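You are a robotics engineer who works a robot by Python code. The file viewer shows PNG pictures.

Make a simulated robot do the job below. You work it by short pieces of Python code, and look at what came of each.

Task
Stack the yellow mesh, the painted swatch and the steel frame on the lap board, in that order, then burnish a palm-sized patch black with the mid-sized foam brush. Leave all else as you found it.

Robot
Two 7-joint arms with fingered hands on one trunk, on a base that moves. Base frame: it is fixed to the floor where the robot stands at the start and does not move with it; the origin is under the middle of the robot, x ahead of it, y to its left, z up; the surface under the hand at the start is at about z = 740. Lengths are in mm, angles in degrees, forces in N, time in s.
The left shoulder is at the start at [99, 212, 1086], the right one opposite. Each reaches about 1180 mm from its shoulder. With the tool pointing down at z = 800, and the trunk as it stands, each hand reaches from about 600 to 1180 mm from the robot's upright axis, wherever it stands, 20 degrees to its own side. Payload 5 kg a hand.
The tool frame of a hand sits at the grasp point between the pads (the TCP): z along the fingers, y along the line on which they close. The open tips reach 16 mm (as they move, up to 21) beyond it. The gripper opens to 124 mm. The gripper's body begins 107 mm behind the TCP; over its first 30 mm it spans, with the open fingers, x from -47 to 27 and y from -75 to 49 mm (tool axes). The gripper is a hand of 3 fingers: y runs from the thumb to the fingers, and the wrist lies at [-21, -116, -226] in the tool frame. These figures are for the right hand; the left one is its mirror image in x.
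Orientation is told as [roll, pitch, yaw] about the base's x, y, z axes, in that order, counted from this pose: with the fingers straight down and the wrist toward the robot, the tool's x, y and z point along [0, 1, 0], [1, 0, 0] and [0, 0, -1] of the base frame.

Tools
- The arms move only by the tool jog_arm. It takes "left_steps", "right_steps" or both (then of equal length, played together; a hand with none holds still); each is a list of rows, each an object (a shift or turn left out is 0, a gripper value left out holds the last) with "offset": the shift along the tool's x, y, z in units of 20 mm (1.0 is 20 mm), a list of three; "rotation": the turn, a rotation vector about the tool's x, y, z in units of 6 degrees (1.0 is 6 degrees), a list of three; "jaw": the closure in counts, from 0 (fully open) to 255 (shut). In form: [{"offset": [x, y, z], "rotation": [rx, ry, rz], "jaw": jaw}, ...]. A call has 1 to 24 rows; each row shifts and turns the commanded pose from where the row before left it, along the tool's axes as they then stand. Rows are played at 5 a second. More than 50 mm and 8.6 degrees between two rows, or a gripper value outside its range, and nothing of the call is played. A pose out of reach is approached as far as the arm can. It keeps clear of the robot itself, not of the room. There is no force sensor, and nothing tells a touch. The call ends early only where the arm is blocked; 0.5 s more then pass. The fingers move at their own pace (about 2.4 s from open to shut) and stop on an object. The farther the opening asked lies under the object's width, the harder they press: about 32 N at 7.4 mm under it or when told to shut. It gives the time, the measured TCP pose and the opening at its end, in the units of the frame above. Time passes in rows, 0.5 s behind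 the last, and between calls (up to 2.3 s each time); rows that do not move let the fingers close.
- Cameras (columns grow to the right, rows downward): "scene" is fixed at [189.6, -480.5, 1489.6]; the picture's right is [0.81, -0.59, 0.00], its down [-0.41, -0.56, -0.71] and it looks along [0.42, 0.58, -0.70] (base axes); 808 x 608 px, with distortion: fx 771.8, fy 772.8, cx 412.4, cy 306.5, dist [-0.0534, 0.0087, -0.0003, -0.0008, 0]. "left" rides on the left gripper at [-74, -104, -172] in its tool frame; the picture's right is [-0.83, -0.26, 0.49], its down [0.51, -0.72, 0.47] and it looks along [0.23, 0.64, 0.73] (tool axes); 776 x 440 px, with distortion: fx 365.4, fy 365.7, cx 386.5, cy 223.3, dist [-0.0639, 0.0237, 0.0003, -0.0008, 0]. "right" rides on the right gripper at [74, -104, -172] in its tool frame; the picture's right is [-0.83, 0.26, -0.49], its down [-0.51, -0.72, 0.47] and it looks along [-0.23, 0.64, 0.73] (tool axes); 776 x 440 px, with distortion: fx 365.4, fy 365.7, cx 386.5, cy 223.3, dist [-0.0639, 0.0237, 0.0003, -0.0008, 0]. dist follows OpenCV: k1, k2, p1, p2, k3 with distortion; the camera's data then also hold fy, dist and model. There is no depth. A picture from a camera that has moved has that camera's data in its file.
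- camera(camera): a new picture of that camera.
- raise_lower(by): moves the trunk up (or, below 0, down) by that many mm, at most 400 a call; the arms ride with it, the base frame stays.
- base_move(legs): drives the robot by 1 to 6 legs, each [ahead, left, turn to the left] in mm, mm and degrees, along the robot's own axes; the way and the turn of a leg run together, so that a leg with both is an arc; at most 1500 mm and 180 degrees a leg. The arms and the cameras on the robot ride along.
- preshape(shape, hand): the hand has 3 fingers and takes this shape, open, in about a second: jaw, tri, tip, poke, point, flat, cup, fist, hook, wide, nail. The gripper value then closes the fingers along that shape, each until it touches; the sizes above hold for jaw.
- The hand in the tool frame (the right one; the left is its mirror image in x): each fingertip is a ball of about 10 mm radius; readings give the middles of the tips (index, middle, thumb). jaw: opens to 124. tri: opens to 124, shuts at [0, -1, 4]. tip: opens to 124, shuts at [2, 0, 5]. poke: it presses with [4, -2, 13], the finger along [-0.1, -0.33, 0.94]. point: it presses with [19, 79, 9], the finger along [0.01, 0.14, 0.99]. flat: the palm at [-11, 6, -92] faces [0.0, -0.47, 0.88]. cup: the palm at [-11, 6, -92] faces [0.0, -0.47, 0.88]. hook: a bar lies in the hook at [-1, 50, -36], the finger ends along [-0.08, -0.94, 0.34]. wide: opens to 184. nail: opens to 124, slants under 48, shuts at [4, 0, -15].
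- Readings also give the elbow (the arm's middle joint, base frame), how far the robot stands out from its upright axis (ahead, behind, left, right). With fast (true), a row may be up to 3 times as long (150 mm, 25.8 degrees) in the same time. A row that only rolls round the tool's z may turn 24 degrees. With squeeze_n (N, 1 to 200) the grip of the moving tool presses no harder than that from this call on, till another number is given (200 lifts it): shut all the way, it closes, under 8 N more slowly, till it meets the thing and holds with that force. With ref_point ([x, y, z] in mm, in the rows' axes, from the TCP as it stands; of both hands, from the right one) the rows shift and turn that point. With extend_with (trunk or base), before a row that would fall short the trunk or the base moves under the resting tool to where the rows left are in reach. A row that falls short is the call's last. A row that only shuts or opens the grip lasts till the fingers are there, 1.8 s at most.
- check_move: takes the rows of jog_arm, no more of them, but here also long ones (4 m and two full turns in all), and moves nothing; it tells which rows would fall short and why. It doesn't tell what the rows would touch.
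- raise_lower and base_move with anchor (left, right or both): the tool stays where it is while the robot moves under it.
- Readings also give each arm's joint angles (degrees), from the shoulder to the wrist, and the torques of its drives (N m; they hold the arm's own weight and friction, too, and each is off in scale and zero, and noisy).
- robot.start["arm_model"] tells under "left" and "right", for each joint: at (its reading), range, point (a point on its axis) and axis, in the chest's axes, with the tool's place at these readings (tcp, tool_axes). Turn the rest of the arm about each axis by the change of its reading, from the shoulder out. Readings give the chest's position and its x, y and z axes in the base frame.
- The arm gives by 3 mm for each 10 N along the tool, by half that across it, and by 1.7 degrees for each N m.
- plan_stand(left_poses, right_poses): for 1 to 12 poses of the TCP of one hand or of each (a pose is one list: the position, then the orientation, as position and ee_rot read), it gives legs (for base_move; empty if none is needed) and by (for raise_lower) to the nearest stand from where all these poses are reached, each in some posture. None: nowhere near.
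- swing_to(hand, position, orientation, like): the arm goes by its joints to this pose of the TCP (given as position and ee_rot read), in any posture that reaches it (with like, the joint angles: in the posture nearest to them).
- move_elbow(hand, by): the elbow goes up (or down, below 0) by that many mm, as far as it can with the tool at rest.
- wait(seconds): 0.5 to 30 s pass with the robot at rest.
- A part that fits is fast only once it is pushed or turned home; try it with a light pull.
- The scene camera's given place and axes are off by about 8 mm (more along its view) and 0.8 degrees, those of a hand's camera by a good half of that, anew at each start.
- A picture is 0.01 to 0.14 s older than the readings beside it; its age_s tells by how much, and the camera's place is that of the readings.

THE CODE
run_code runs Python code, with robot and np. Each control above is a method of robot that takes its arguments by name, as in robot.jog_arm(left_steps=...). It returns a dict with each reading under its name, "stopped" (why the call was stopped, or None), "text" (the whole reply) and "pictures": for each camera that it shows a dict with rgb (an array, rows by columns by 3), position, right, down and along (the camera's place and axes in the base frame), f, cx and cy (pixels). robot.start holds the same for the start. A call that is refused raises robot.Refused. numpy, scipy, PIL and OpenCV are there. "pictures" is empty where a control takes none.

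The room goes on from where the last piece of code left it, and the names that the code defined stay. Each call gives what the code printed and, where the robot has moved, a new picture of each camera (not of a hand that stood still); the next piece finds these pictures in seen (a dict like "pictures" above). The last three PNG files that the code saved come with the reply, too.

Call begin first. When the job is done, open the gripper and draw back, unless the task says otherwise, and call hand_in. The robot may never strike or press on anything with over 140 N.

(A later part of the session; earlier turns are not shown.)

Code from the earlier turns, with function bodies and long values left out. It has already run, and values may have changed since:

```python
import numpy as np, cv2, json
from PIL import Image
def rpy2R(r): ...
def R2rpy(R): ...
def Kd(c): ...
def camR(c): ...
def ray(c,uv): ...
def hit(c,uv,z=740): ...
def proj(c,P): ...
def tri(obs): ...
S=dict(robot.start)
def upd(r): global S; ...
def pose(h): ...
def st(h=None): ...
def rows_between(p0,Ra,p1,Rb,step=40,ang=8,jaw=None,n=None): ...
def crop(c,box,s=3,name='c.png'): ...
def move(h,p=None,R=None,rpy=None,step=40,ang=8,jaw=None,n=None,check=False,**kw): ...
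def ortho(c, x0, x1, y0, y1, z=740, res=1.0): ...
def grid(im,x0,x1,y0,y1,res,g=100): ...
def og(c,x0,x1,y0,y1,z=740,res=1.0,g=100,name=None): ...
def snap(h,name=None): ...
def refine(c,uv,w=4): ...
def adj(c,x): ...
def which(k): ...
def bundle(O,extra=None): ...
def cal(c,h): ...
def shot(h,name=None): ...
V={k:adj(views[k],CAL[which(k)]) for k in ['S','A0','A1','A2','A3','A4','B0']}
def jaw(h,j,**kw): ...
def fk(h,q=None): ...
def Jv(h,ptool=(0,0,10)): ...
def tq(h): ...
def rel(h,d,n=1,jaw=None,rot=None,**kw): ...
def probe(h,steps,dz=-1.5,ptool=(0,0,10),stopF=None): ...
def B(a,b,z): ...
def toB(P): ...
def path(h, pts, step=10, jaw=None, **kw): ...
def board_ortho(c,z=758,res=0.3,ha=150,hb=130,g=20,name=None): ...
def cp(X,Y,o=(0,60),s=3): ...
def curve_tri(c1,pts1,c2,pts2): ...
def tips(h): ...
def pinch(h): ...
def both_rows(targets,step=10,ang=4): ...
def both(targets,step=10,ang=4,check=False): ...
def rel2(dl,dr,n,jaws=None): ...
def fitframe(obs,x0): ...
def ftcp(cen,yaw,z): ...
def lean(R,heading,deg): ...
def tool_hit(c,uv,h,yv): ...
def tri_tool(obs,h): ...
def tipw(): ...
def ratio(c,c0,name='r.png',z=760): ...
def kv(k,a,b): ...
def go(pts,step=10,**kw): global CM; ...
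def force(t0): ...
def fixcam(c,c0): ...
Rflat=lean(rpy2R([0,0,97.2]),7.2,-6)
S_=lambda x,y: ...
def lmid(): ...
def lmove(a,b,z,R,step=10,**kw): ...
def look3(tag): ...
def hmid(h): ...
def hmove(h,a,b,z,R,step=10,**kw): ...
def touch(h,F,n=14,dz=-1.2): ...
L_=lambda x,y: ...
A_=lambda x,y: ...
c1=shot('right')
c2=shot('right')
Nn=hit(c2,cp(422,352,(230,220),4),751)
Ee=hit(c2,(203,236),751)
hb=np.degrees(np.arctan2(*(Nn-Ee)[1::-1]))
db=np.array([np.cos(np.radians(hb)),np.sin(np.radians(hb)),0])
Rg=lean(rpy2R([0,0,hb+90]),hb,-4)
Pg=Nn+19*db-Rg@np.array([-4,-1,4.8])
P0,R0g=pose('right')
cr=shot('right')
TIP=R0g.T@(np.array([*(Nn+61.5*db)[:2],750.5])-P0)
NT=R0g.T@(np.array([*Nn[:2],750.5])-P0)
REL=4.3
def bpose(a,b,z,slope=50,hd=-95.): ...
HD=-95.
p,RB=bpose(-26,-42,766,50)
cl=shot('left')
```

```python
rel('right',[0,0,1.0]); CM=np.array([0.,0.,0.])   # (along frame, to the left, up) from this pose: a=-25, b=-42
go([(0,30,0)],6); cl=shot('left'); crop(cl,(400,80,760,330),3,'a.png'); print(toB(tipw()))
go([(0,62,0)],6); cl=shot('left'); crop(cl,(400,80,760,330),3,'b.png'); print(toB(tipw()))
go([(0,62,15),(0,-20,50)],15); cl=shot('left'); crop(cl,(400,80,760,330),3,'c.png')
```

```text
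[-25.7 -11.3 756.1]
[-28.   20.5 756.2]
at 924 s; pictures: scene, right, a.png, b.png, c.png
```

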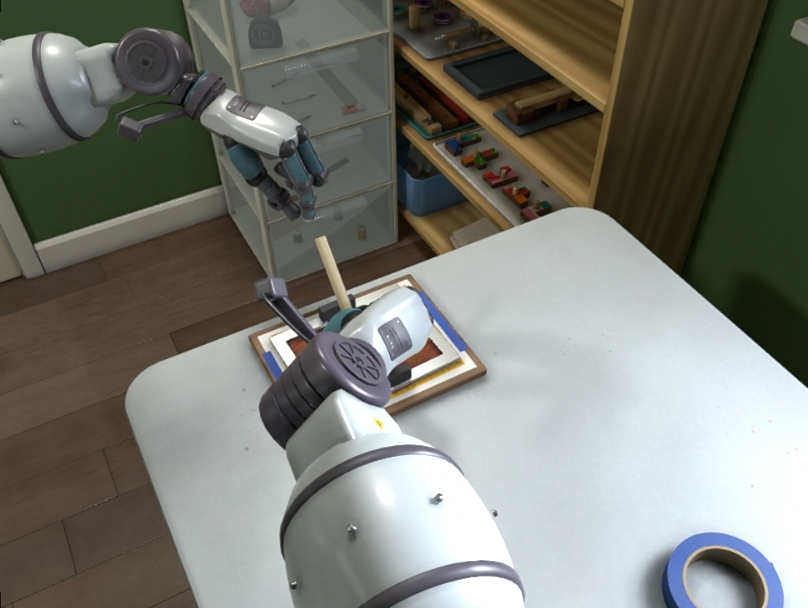

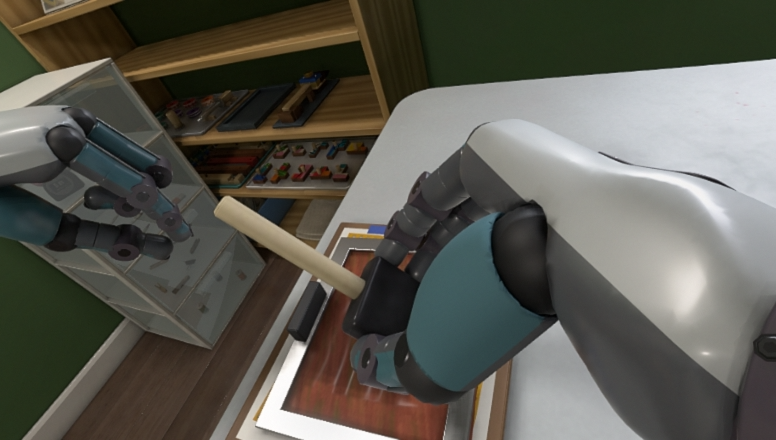

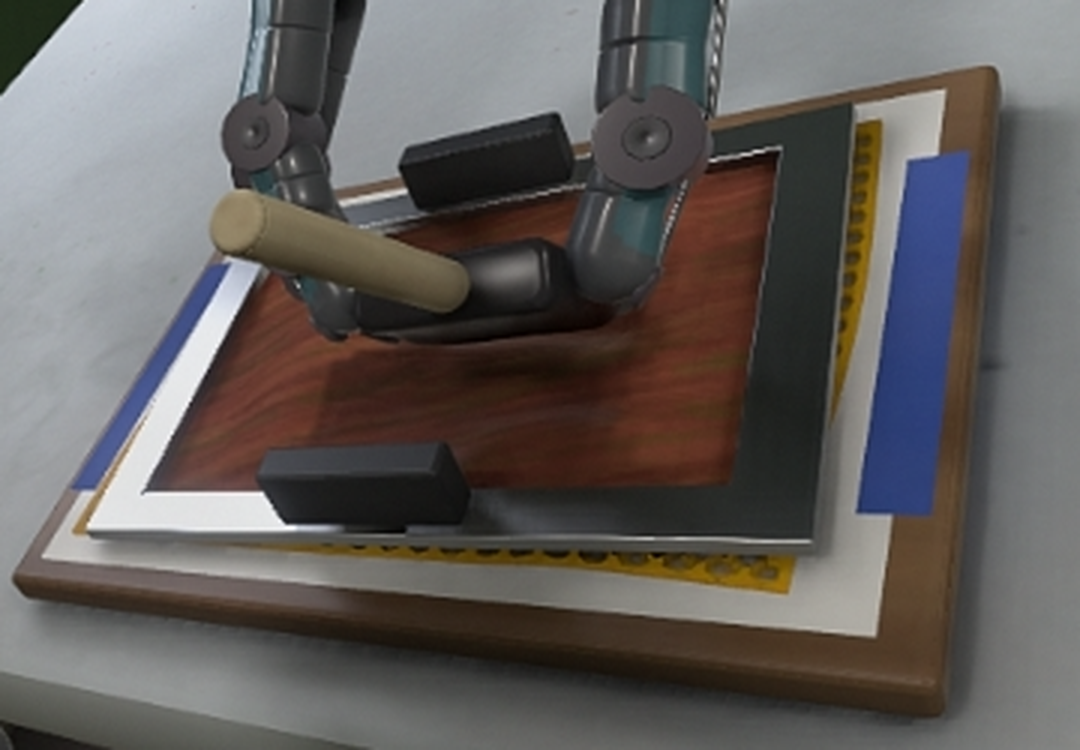

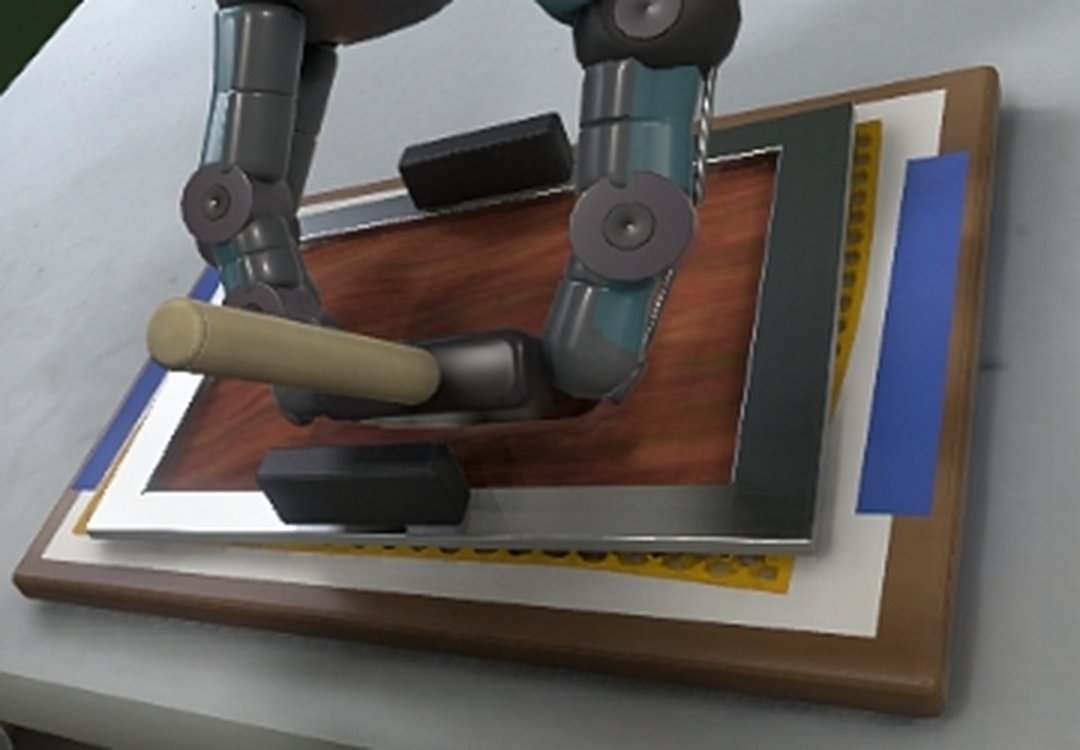

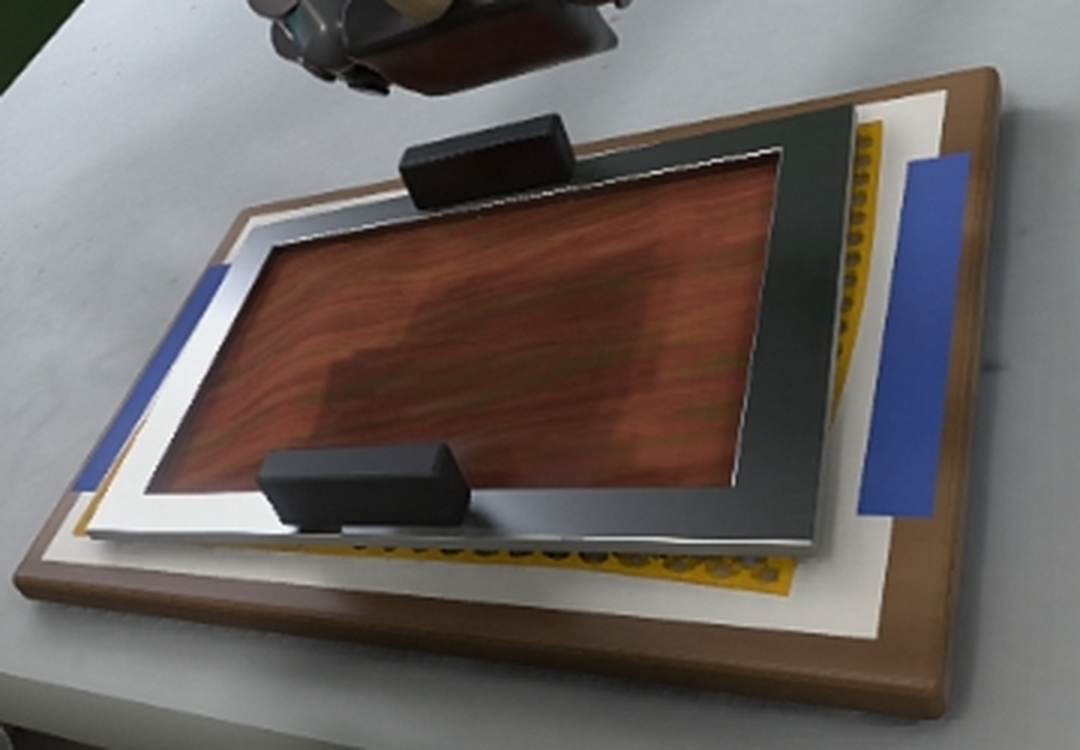

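```python
def dark(c,ref,show=True,name='r.png'):
    c=fixcam(c,ref); A=board_ortho(c,760,0.4,g=0).astype(float); A0=board_ortho(ref,760,0.4,g=0).astype(float)
    k=cv2.GaussianBlur(A[...,0],(0,0),5)/(cv2.GaussianBlur(A0[...,0],(0,0),5)+1)
    g=np.median(k[int((150-70)/.4):int((150-45)/.4),int((130-30)/.4):int((130+40)/.4)]); k/=g
    Rr=cv2.GaussianBlur(A[...,0],(0,0),5); base=np.median(Rr[int((150-70)/.4):int((150-45)/.4),int((130-30)/.4):int((130+40)/.4)])
    print('b:   ',list(range(50,-61,-10)))
    for a in range(40,-71,-10): print('%4d'%a,' '.join('%3d'%(100*kv(k,a,b)) for b in range(50,-61,-10)),'  |  ',' '.join('%3d'%(100*kv(Rr,a,b)/base) for b in range(50,-61,-10)))
    if show: board_ortho(c,760,0.3,name=name)
dark(cl,V['l5'])
```

```text
b:    [50, 40, 30, 20, 10, 0, -10, -20, -30, -40, -50, -60]
  40 104 100  99  99  99  98  98  98  98  91  83 115   |    83 108  97 100 109 108  95 102  96  89  70  82
  30 101  99  97  96  93  99  98  99  97  92  85 106   |    68  91  77  72  84 103  93  99  93  85  73  74
  20 101  99  99  97  98  97  98  99 100  96  90 101   |    62  64  65  60  69  96  92  99  97  87  75  53
  10  99  98  96  99  99  95  94  92  96  98  95 102   |    58  59  62  60  69  74  77  91 101  93  71  53
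   0  99  99  97  92 100  88  87  83  85  95  96 112   |    55  64  62  62  69  66  71  75  94  83  69  53
 -10 100  98  96  93  95  91  88  82  88  94  96 108   |    49  63  65  60  70  65  68  80  95  85  68  53
 -20  94  99  95  96  95  92  86  83  87  94  96 106   |    61  64  60  62  69  69  67  80  89  86  66  48
 -30  99  98  97  96  95  93  89  86  86  95  93 106   |    59  65  65  61  64  67  61  74  92  95  68  45
 -40 100  98  96  95  94  95  93  84  87  95  92 100   |    65  65  64  58  64  65  62  69  99  93  72  42
 -50 100  97  91  88  89  88  84  82  89  93  88  89   |    70  72  67  65  67  73  72  73  91 100  80  41
 -60  99  95  92  87  88  89  89  94  98  96  90  84   |    86  99  89  85  93  98  99  90 101 102  84  40
 -70  98  93  93  92  91  90  92  96  98  97  92  86   |    97  90  95  88 101 103 100  89 108  97  91  39
at 924 s; pictures: r.png
```

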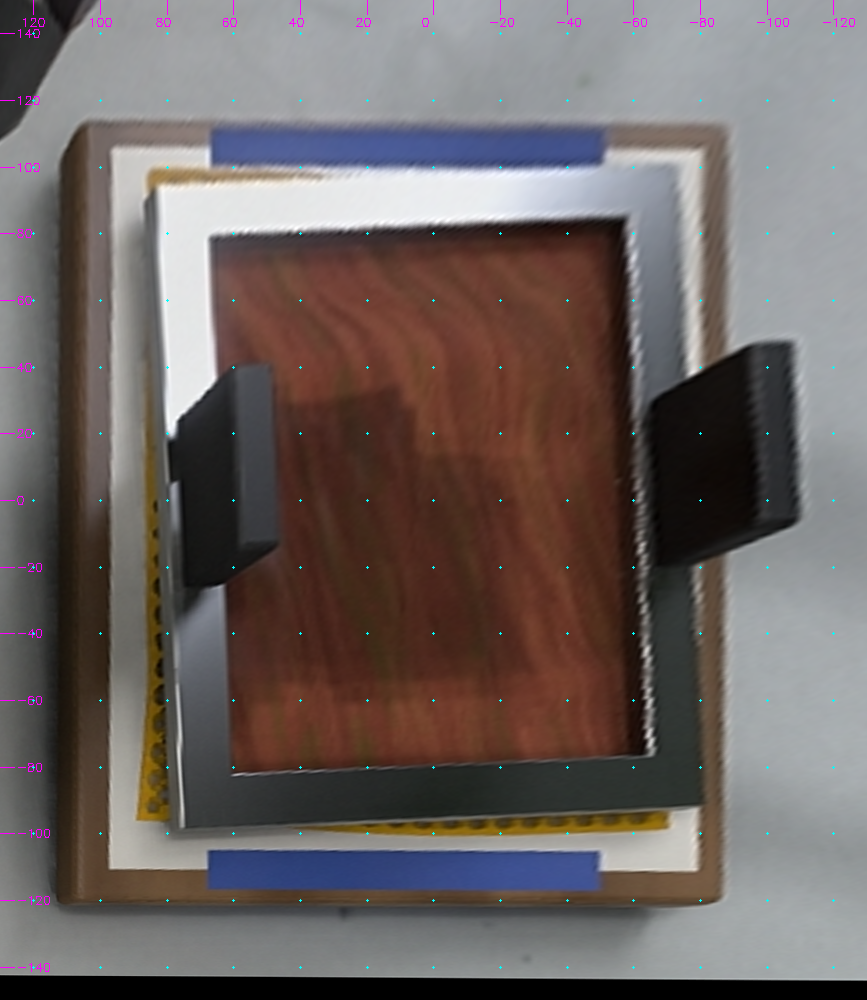

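```python
def shift(c,ref):
    # how far the swatch's grain has moved (mm), from the far part of the window and the whole stack
    c=fixcam(c,ref); A=board_ortho(c,760,0.4,g=0).astype(np.float32); A0=board_ortho(ref,760,0.4,g=0).astype(np.float32)
    out=[]
    for (a0,a1,b0,b1) in [(72,40,50,-45),(-60,-76,50,-50),(-78,-112,100,-80),(112,84,100,-80)]:
        sl=(slice(int((150-a0)/.4),int((150-a1)/.4)),slice(int((130-b0)/.4),int((130-b1)/.4)))
        f=lambda X:(lambda g:g-cv2.GaussianBlur(g,(0,0),8))(np.log(X[...,0]+10)-0.0*np.log(X[...,1]+10))[sl]
        a_,b_=f(A),f(A0); w=cv2.createHanningWindow(a_.shape[::-1],cv2.CV_32F)
        (dx,dy),r=cv2.phaseCorrelate(b_,a_,w); out.append((round(-dy*.4,1),round(-dx*.4,1),round(r,2)))
    return out
def stroke(da,b0,b1,dz,step=7,up=12):
    go([(da,b0,up+8 if abs(CM[1]-b0)<30 else up+8)],18) if CM[2]>up else go([(CM[0],CM[1],up),(da,b0,up)],18)
    go([(da,b0,4),(da,b0+3,dz),(da,b1-3,dz),(da,b1,4),(da,b1,up)],step)
def peek(name='a.png',ref='l5'):
    go([(CM[0],CM[1],20),(0,-25,60)],20); cl=shot('left'); crop(cl,(400,80,760,330),3,name); print(shift(cl,V[ref]),S['right_width']); return cl
for i in range(3):
    stroke(0,0,66,-1.0); cl=peek()
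    sh=shift(cl,V['l5'])
    if max(abs(v) for s in sh for v in s[:2])>3: print('moved'); break
dark(cl,V['l5'])
```

```text
[(0.3, 0.1, 0.48), (0.2, 0.1, 0.63), (0.3, 0.5, 0.8), (0.0, 0.0, 0.53)] 43.6
[(0.0, 0.0, 0.45), (-0.1, 1.1, 0.69), (0.1, 0.7, 0.58), (0.2, 0.9, 0.08)] 43.3
[(0.1, 0.0, 0.52), (-0.0, 0.2, 0.52), (0.0, 0.4, 0.74), (-0.1, 0.3, 0.17)] 43.3
b:    [50, 40, 30, 20, 10, 0, -10, -20, -30, -40, -50, -60]
  40 104 100  98  99  99  98  97  97  99  96  86 118   |    82 106  95  99 107 106  94 101  95  92  72  84
  30 101 100  98  97  92  98  97  98  98  98  95 109   |    68  91  77  72  82 100  91  98  93  90  81  75
  20 101 101 100  99  97  97  99  99  97  99  98 112   |    61  65  65  61  68  96  92  98  94  89  81  58
  10 100 100  96  95  96  93  89  91  94  98  96 109   |    58  59  61  57  66  72  73  89  97  93  71  55
   0  99  98  95  93  97  85  82  72  67  90  96 119   |    54  63  60  62  67  63  66  65  72  78  68  55
 -10 101  99  97  96  96  89  83  71  68  88  97 112   |    49  62  65  61  71  62  64  68  73  78  68  54
 -20  90  99  97  97  97  90  83  70  67  86  97 110   |    58  63  61  62  70  67  64  67  68  78  66  49
 -30 101  99  99  98  98  94  90  76  67  79  93 111   |    59  65  65  61  65  66  61  64  71  78  67  47
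 -40 102  99  98  97  97  98  94  76  66  81  95 108   |    65  65  65  58  65  66  63  61  74  79  73  45
 -50 100  98  87  86  88  84  75  70  66  79  94  97   |    70  72  64  63  65  69  64  62  67  84  85  44
 -60 100  97  82  79  81  78  83  88  94  98  94  93   |    86  99  79  77  84  85  92  83  96 103  86  44
 -70  99  95  95  95  93  94  95  98  99  99  94  91   |    97  92  96  89 103 106 103  90 107  98  91  40
at 943 s; pictures: scene, right, a.png, r.png
```

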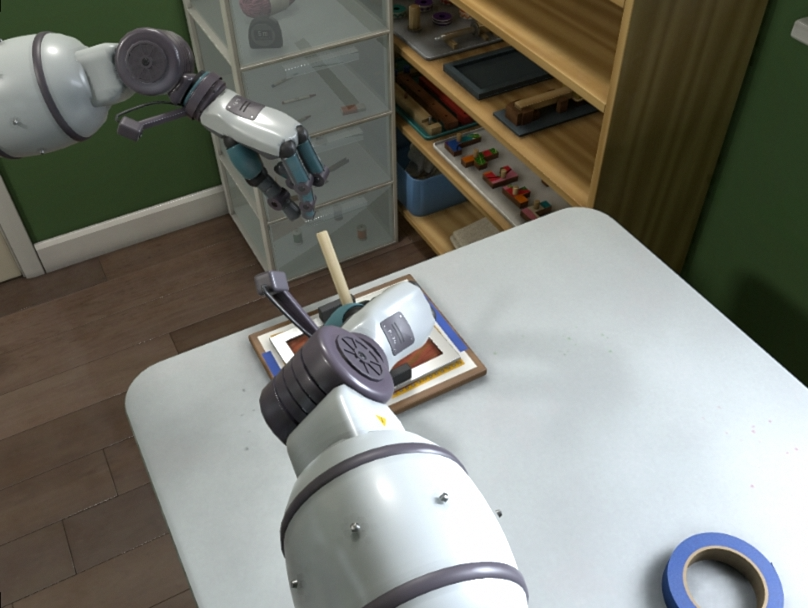

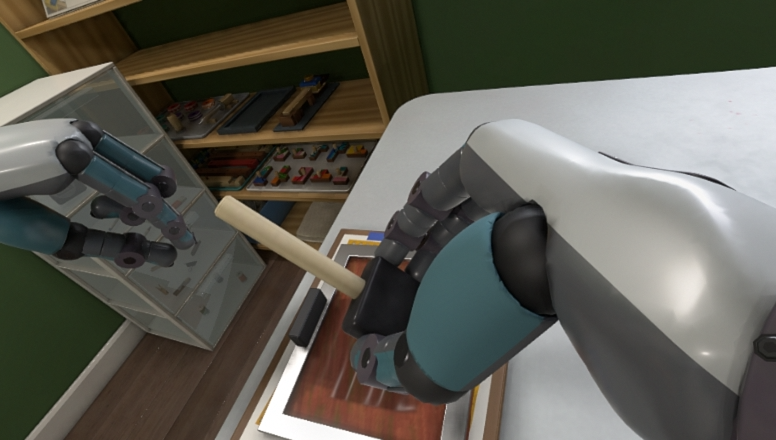

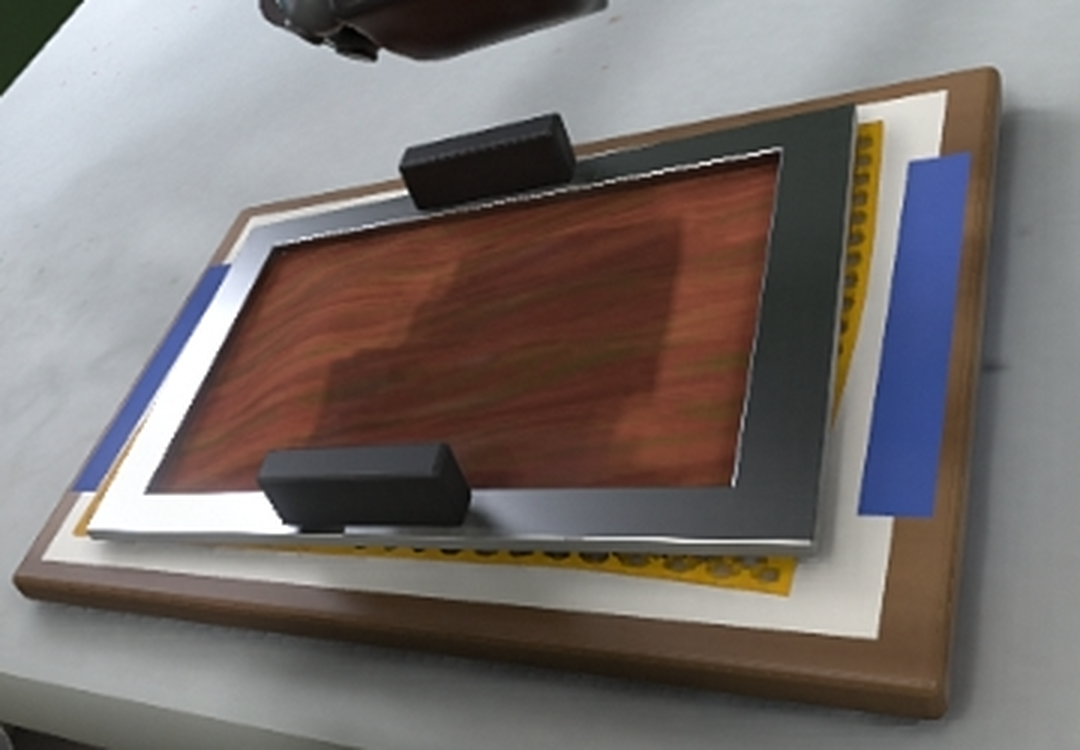

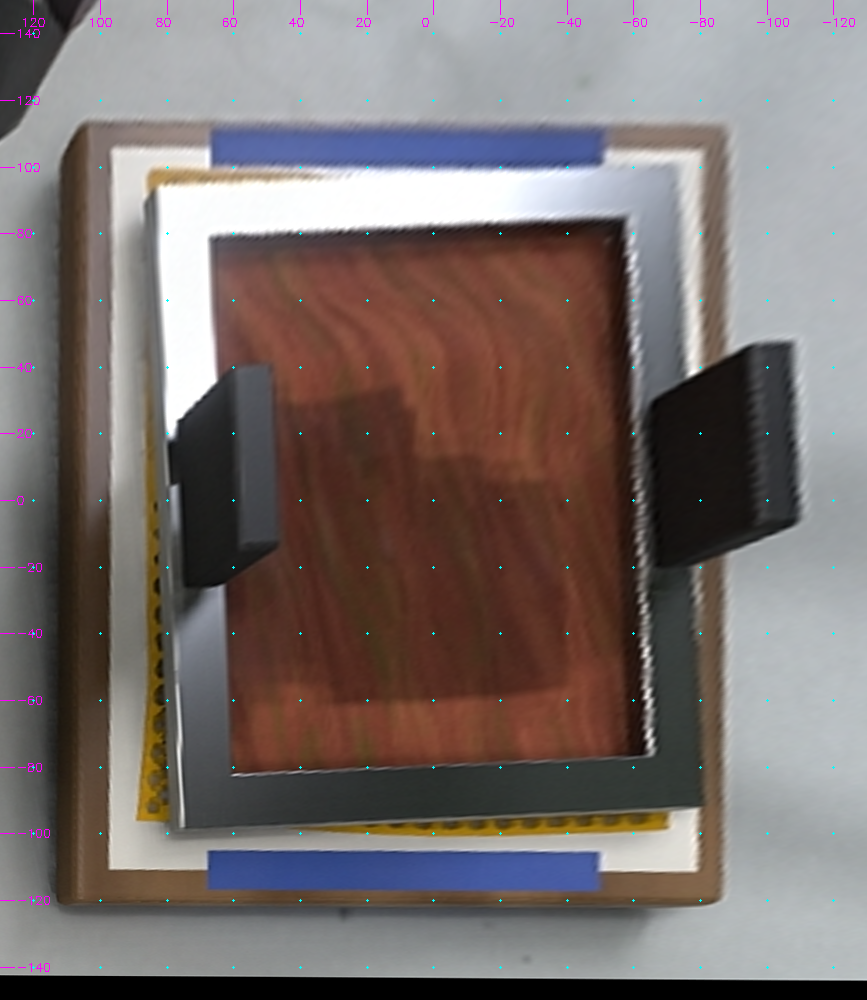

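```python
print(list(V.keys()))
best=[]
for k_,c in V.items():
    try:
        P=np.array([370,-890,745.]); v=P-np.array(c['position'])
        if v@np.array(c['along'])>0:
            uv=proj(c,P)[0]
            if 0<uv[0]<c['rgb'].shape[1] and 0<uv[1]<c['rgb'].shape[0]: best.append((np.linalg.norm(v),k_,uv))
    except Exception as e: pass
best.sort(key=lambda x:x[0]); print(best[:10])
for i,(d_,k_,uv) in enumerate(best[:3]):
    im=Image.fromarray(V[k_]['rgb']); im.resize((im.width*2,im.height*2),Image.LANCZOS).save('abc'[i]+'.png')
```

```text
['S', 'A0', 'A1', 'A2', 'A3', 'A4', 'B0', 'C1', 'C2', 'C3', 'C4', 'D0', 'D1', 'D2', 'F0', 'F1', 'S2', 'E1', 'E2', 'G0', 'G0L', 'G1', 'r_prop', 'grip0', 'L0', 'r1', 's1', 'l1', 'fpark', 'r2', 'l2', 's2', 'r3', 'l3', 's3', 'r4', 'l4', 's4', 'r5', 'l5', 's5', 'L1']
[(np.float64(695.0585444784607), 'A0', array([541.4, 391.8])), (np.float64(796.5545526265527), 'A4', array([515.4, 190. ]))]
at 943 s; pictures: a.png, b.png
```

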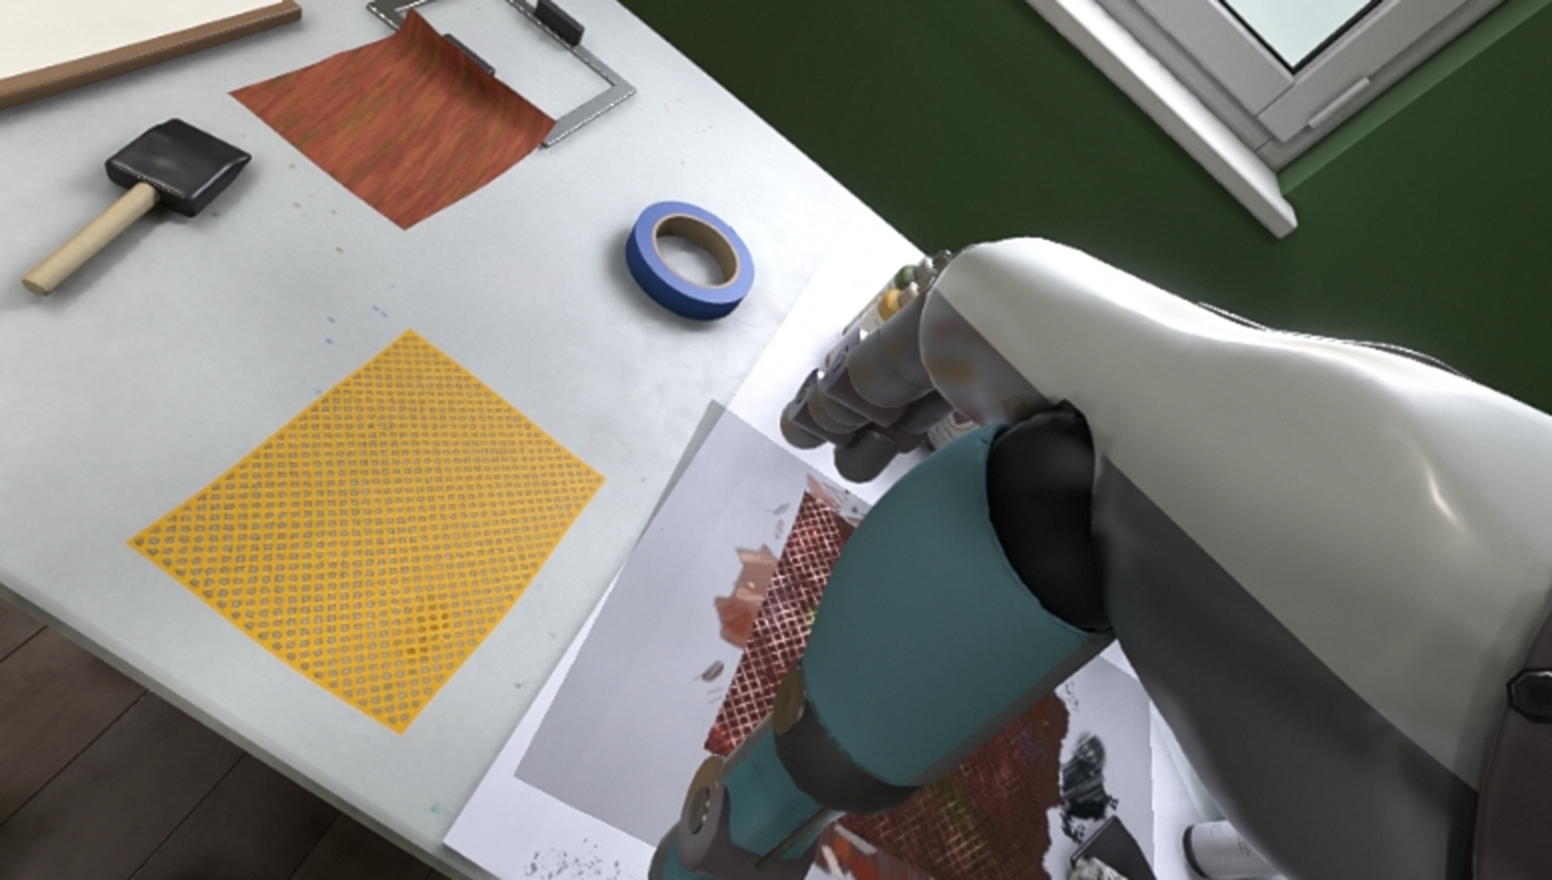

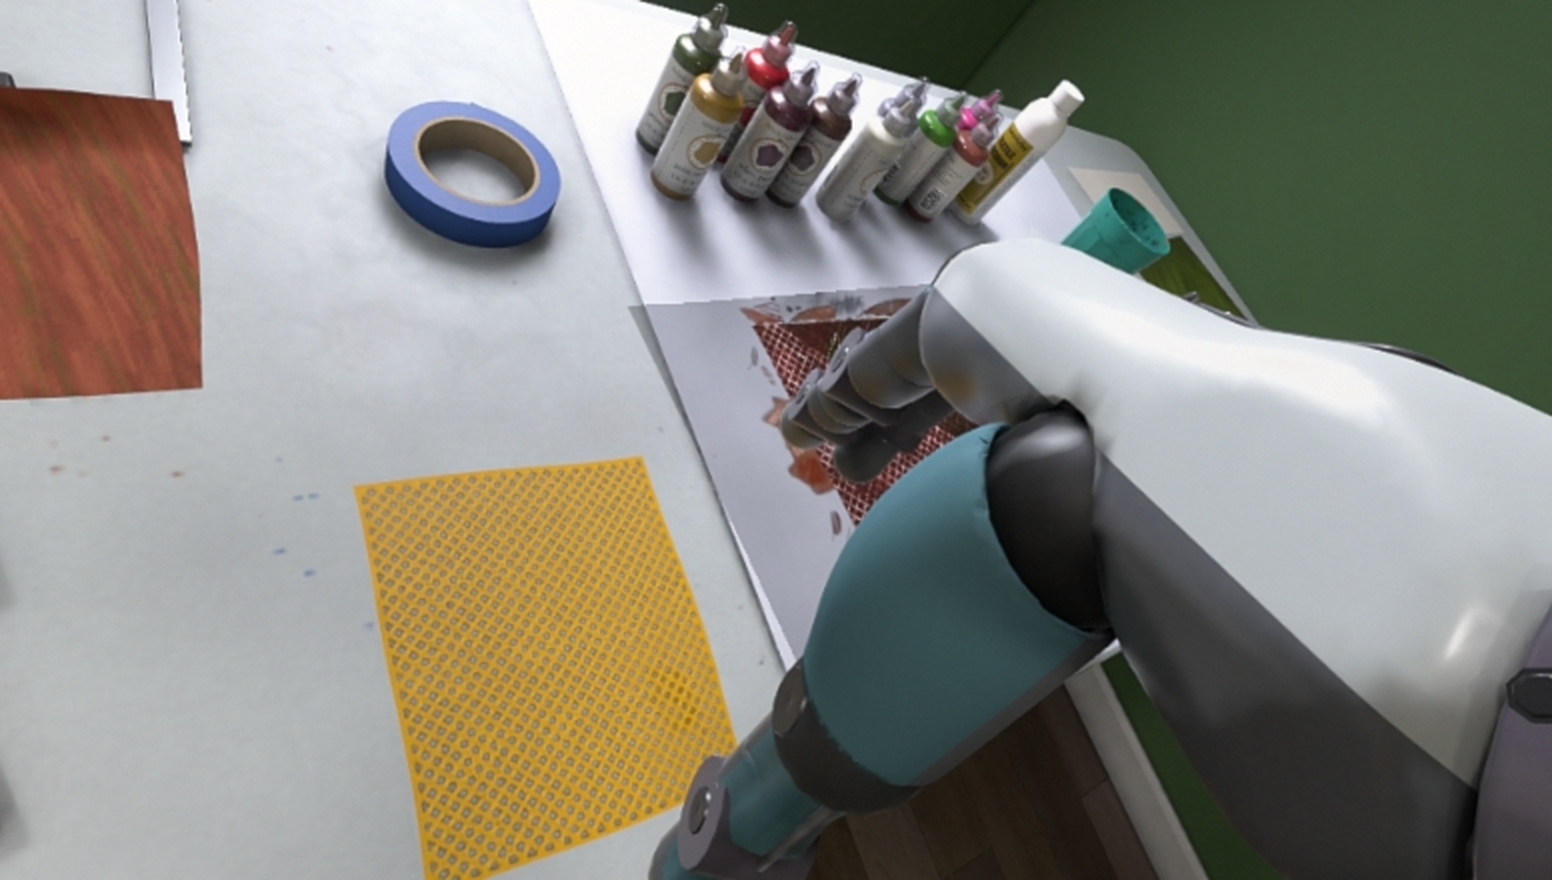

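```python
def moved(cl,ref='l5',lim=3):
    sh=shift(cl,V[ref]); return max(abs(v) for s in sh if s[2]>0.25 for v in s[:2])>lim
for i in range(5):
    stroke(32,-4,66,-1.0); cl=peek()
    if moved(cl): print('moved'); break
dark(cl,V['l5'])
```

```text
[(1.1, -0.3, 0.35), (-0.0, 1.1, 0.63), (0.3, 0.7, 0.79), (0.0, 0.1, 0.14)] 43.3
[(0.2, 0.0, 0.34), (0.1, 1.0, 0.58), (0.3, 0.7, 0.79), (0.4, 0.1, 0.1)] 43.3
[(0.2, -0.0, 0.21), (-0.1, 0.0, 0.83), (0.1, 0.1, 0.78), (0.0, 0.1, 0.41)] 43.9
[(0.1, 0.0, 0.33), (-0.0, 0.5, 0.45), (0.3, 0.7, 0.82), (-0.1, 0.1, 0.15)] 44.4
[(0.1, 0.1, 0.28), (-0.0, 0.3, 0.55), (0.3, 0.6, 0.82), (0.1, 0.3, 0.13)] 43.5
b:    [50, 40, 30, 20, 10, 0, -10, -20, -30, -40, -50, -60]
  40 104  97  83  67  68  69  68  64  64  77  90 119   |    82 104  81  67  74  75  66  67  62  74  75  84
  30 102  89  71  86  76  64  66  64  63  75  95 112   |    68  81  56  64  68  66  62  64  60  69  82  77
  20 101  99  91 100  96  67  69  65  64  86  97 118   |    62  64  59  62  67  66  64  64  61  78  81  61
  10 101 101  97  96  94  83  83  70  64  91  97 108   |    58  59  62  57  65  65  68  68  67  85  72  55
   0 100  99  97  96  97  86  81  72  65  86  96 117   |    55  63  62  64  67  64  65  65  71  74  68  54
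 -10 101  98  98  98  96  90  83  71  65  79  97 111   |    49  62  65  62  71  63  63  68  69  71  68  54
 -20  95  99  98  98  97  91  83  71  66  81  98 112   |    61  63  62  62  70  67  64  68  67  73  67  50
 -30 102 101  99  99  99  94  91  76  68  84  95 118   |    60  66  65  61  66  67  62  65  72  83  69  50
 -40 102 100  98  97  98  98  95  76  67  87  95 111   |    65  66  65  58  66  66  64  61  75  85  74  46
 -50 101  99  88  86  88  85  76  71  67  81  93  98   |    70  73  64  63  66  70  65  62  68  87  85  45
 -60 101  97  83  81  83  80  85  91  96  98  94  93   |    87  99  80  79  86  88  95  86  99 103  87  44
 -70 100  95  96  95  94  95  96  99  99 100  94  90   |    98  92  97  90 104 108 104  91 108  98  92  40
at 978 s; pictures: scene, a.png, r.png
```

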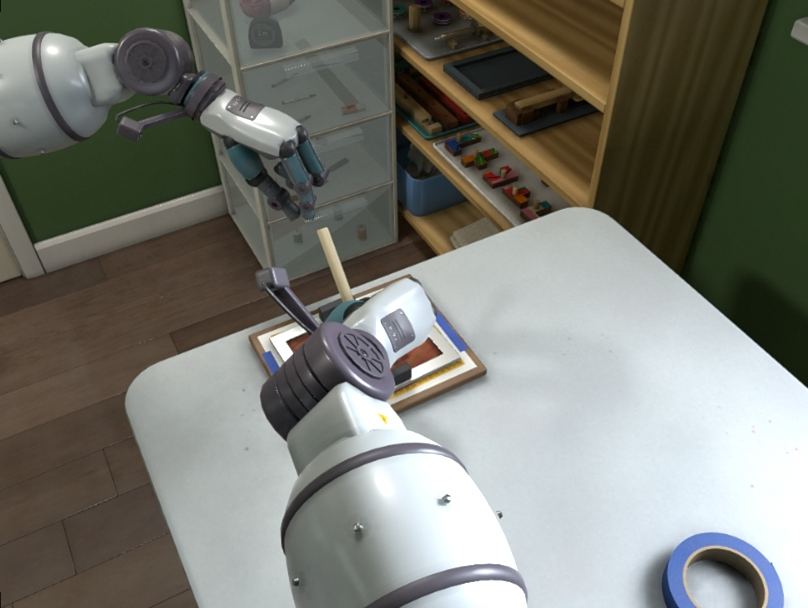

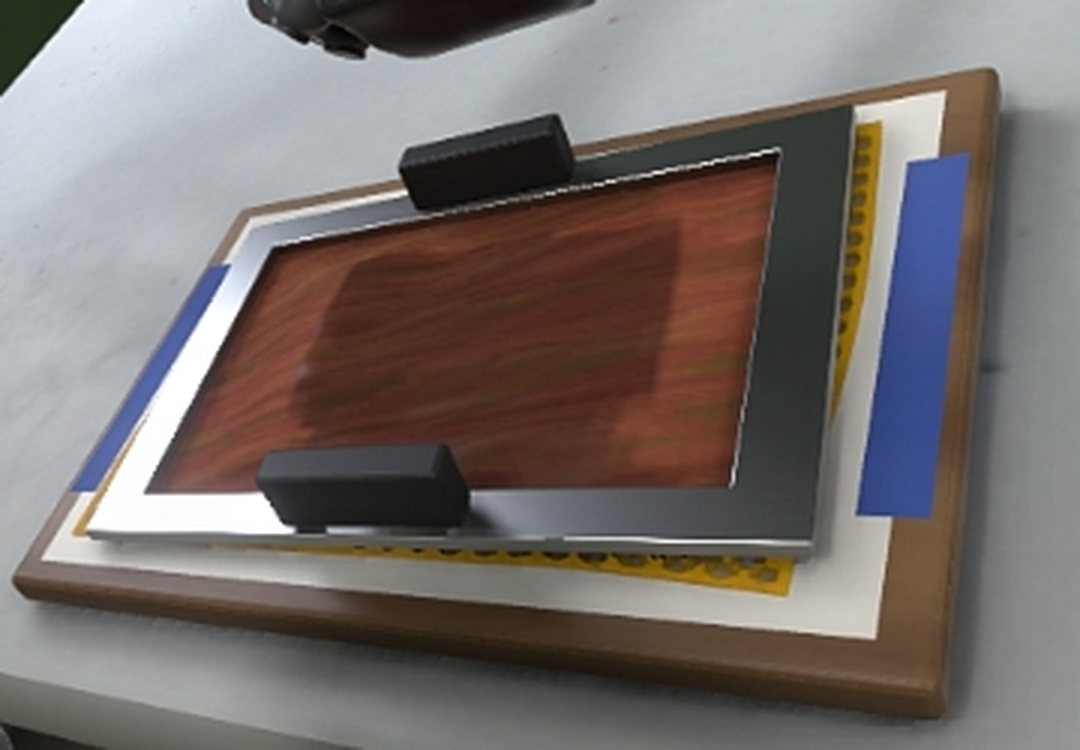

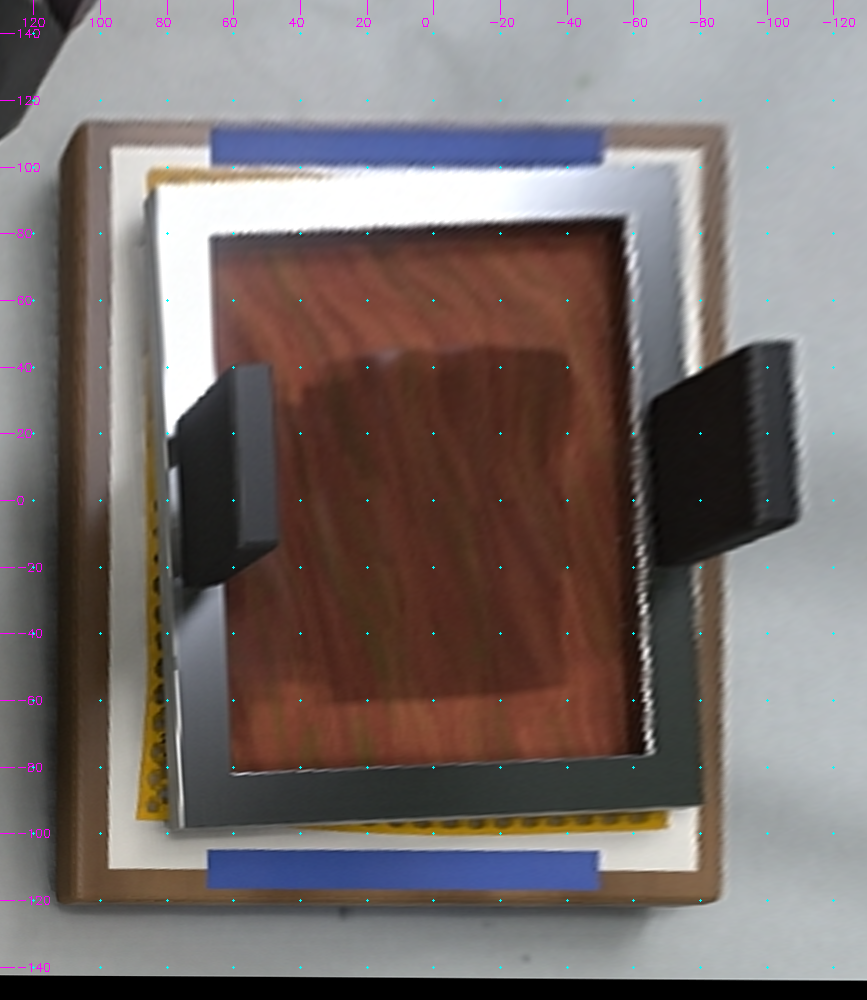

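```python
V['l6']=cl
def fz(t0):
    J=Jv('right',TIP); dt=tq('right')-t0; w=1/np.array([.5,.5,.4,.3,.06,.06,.04])
    return -(J[:,2]*w)@(dt*w)/((J[:,2]*w)@(J[:,2]*w))
for dz in (-2.5,-4):
    go([(15,8,20)],18); go([(15,8,8)],6); t0=tq('right'); go([(15,10,dz)],4); f1=fz(t0)
    go([(15,35,dz)],6); f2=fz(t0); print(dz,round(f1,1),round(f2,1),toB(tipw()))
    cl=shot('left'); crop(cl,(400,80,760,330),3,'b.png')
    go([(15,58,dz),(15,61,4),(15,61,12)],6)
    cl=peek()
    if moved(cl): print('moved'); break
dark(cl,V['l6'])
```

```text
-2.5 -0.4 1.2 [-11.3  -1.6 755.8]
[(0.1, -0.0, 0.28), (0.2, 1.1, 0.63), (0.3, 0.7, 0.83), (0.0, 0.2, 0.16)] 43.7
-4 1.6 0.4 [-11.1  -2.9 754.6]
[(1.2, -0.1, 0.41), (0.2, 0.1, 0.68), (0.6, 0.3, 0.7), (0.0, 0.1, 0.36)] 44.1
b:    [50, 40, 30, 20, 10, 0, -10, -20, -30, -40, -50, -60]
  40  97  99  97  97  99  98  96  98  98  93  98  86   |    77 104  79  65  74  74  63  66  61  66  77  67
  30  97  97  99  96  97  98  96 100  99  96 100  89   |    66  80  57  63  67  65  60  64  61  66  85  64
  20  99  98  99  96  96  97  96  99 101  98 100  90   |    62  63  61  59  65  65  62  64  64  75  82  53
  10  98  99  99 101  97  98  98  98 100  98  99  91   |    58  60  62  59  64  65  68  67  68  83  73  48
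   0  99 101 101  97 101  98 100  99  99  98 100  91   |    55  65  64  62  69  64  65  65  71  72  70  46
 -10  95  99  99  97  98  99  97  99  99  99 100  92   |    47  63  66  61  70  64  62  68  69  69  69  46
 -20  98  99  99  99  97  98  95  97  99 100  99  94   |    59  64  62  62  68  67  61  66  68  74  67  43
 -30 101  99 100  99  98  99  99  97  99  97 101  93   |    61  66  67  61  65  68  63  62  73  79  72  41
 -40 101  99  99 100  98 100  98  99  98  97 100  95   |    66  66  64  60  65  68  64  62  73  81  76  40
 -50 101 100 100 100  99  98  99  98  98  98 101 102   |    72  74  66  65  66  69  65  61  67  84  89  44
 -60 101  99 103 104 103 102 102 101 100  99 101 101   |    88 100  85  82  89  91  98  88  99 103  91  45
 -70  99  99  98  98  99  99  99  99 100  99 101 105   |    97  94  96  88 102 108 104  91 109  97  96  44
at 994 s; pictures: scene, b.png, a.png, r.png
```

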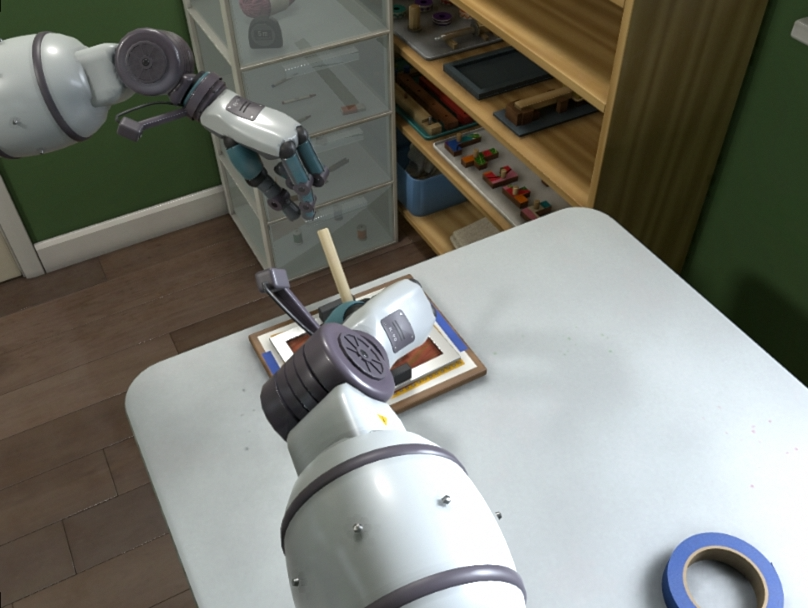

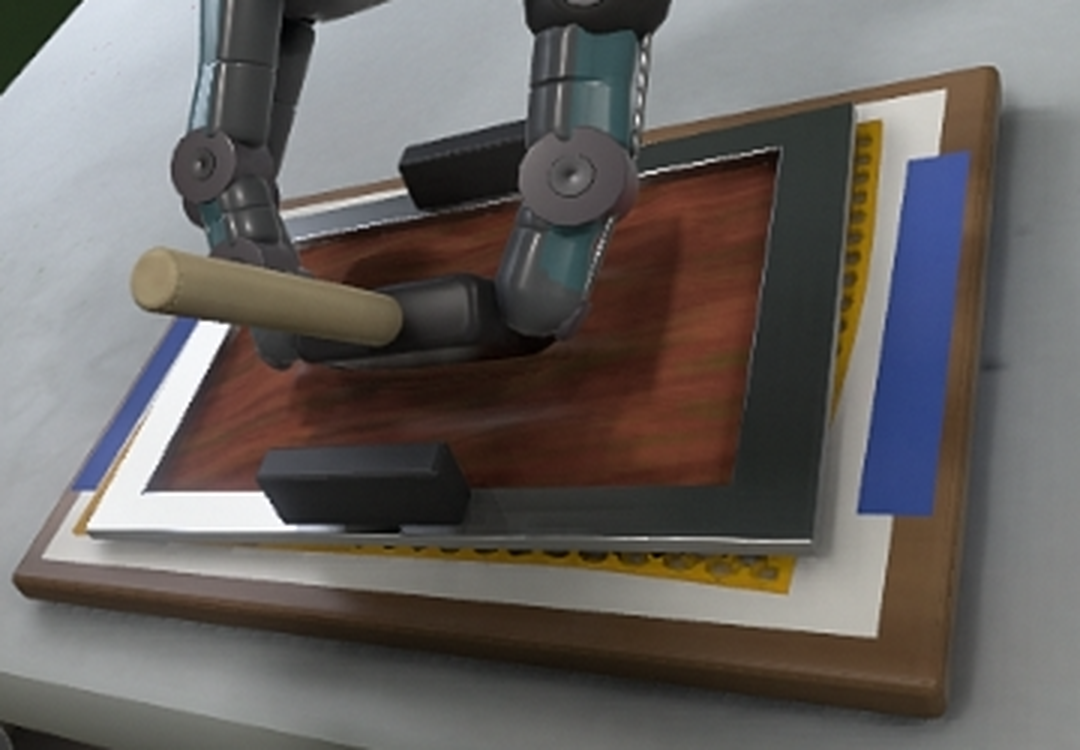

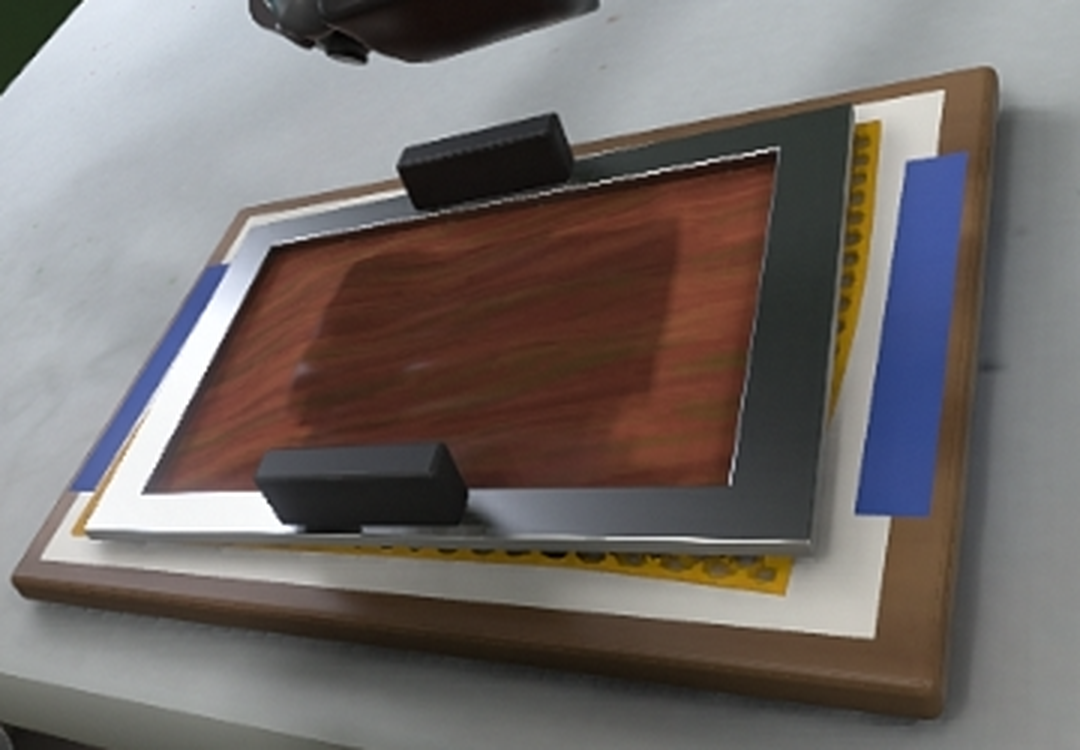

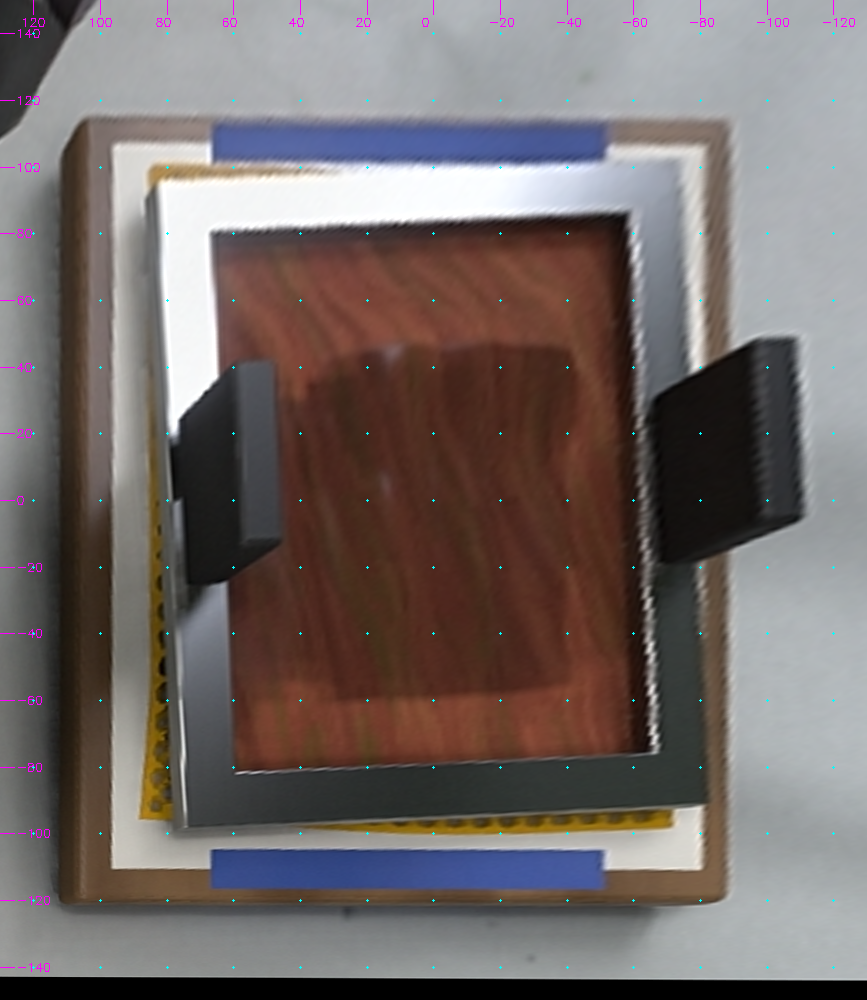

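```python
go([(15,12,20)],18); go([(15,12,6)],6); t0=tq('right'); z=6
while z>-12:
    z-=1.5 if z>-2 else 1.0; go([(15,12,z)],4); f=fz(t0); print(z,round(f,1),toB(tipw())[2],end=' | ')
    if f>5: break
zF=z; print()
cr=shot('right'); crop(cr,(200,140,520,420),3,'b.png')
go([(15,27,zF)],5); print(round(fz(t0),1)); cl=shot('left'); print(shift(cl,V['l6'])); crop(cl,(400,80,760,330),3,'c.png')
```

```text
4.5 0.0 762.6067046820395 | 3.0 -0.0 762.2590486501936 | 1.5 -0.2 760.1626374118595 | 0.0 0.3 758.2626374118595 | -1.5 0.9 757.2626374118595 | -3.0 2.2 755.9067046820395 | -4.0 2.0 754.3626374118595 | -5.0 3.8 754.1031158532553 | -6.0 4.9 752.7031158532552 | -7.0 5.0 752.5031158532553 | 
2.6
[(0.1, -0.1, 0.19), (-0.0, -0.2, 0.62), (0.0, -0.3, 0.79), (-0.3, -0.1, 0.08)]
at 1003 s; pictures: scene, right, b.png, c.png
```

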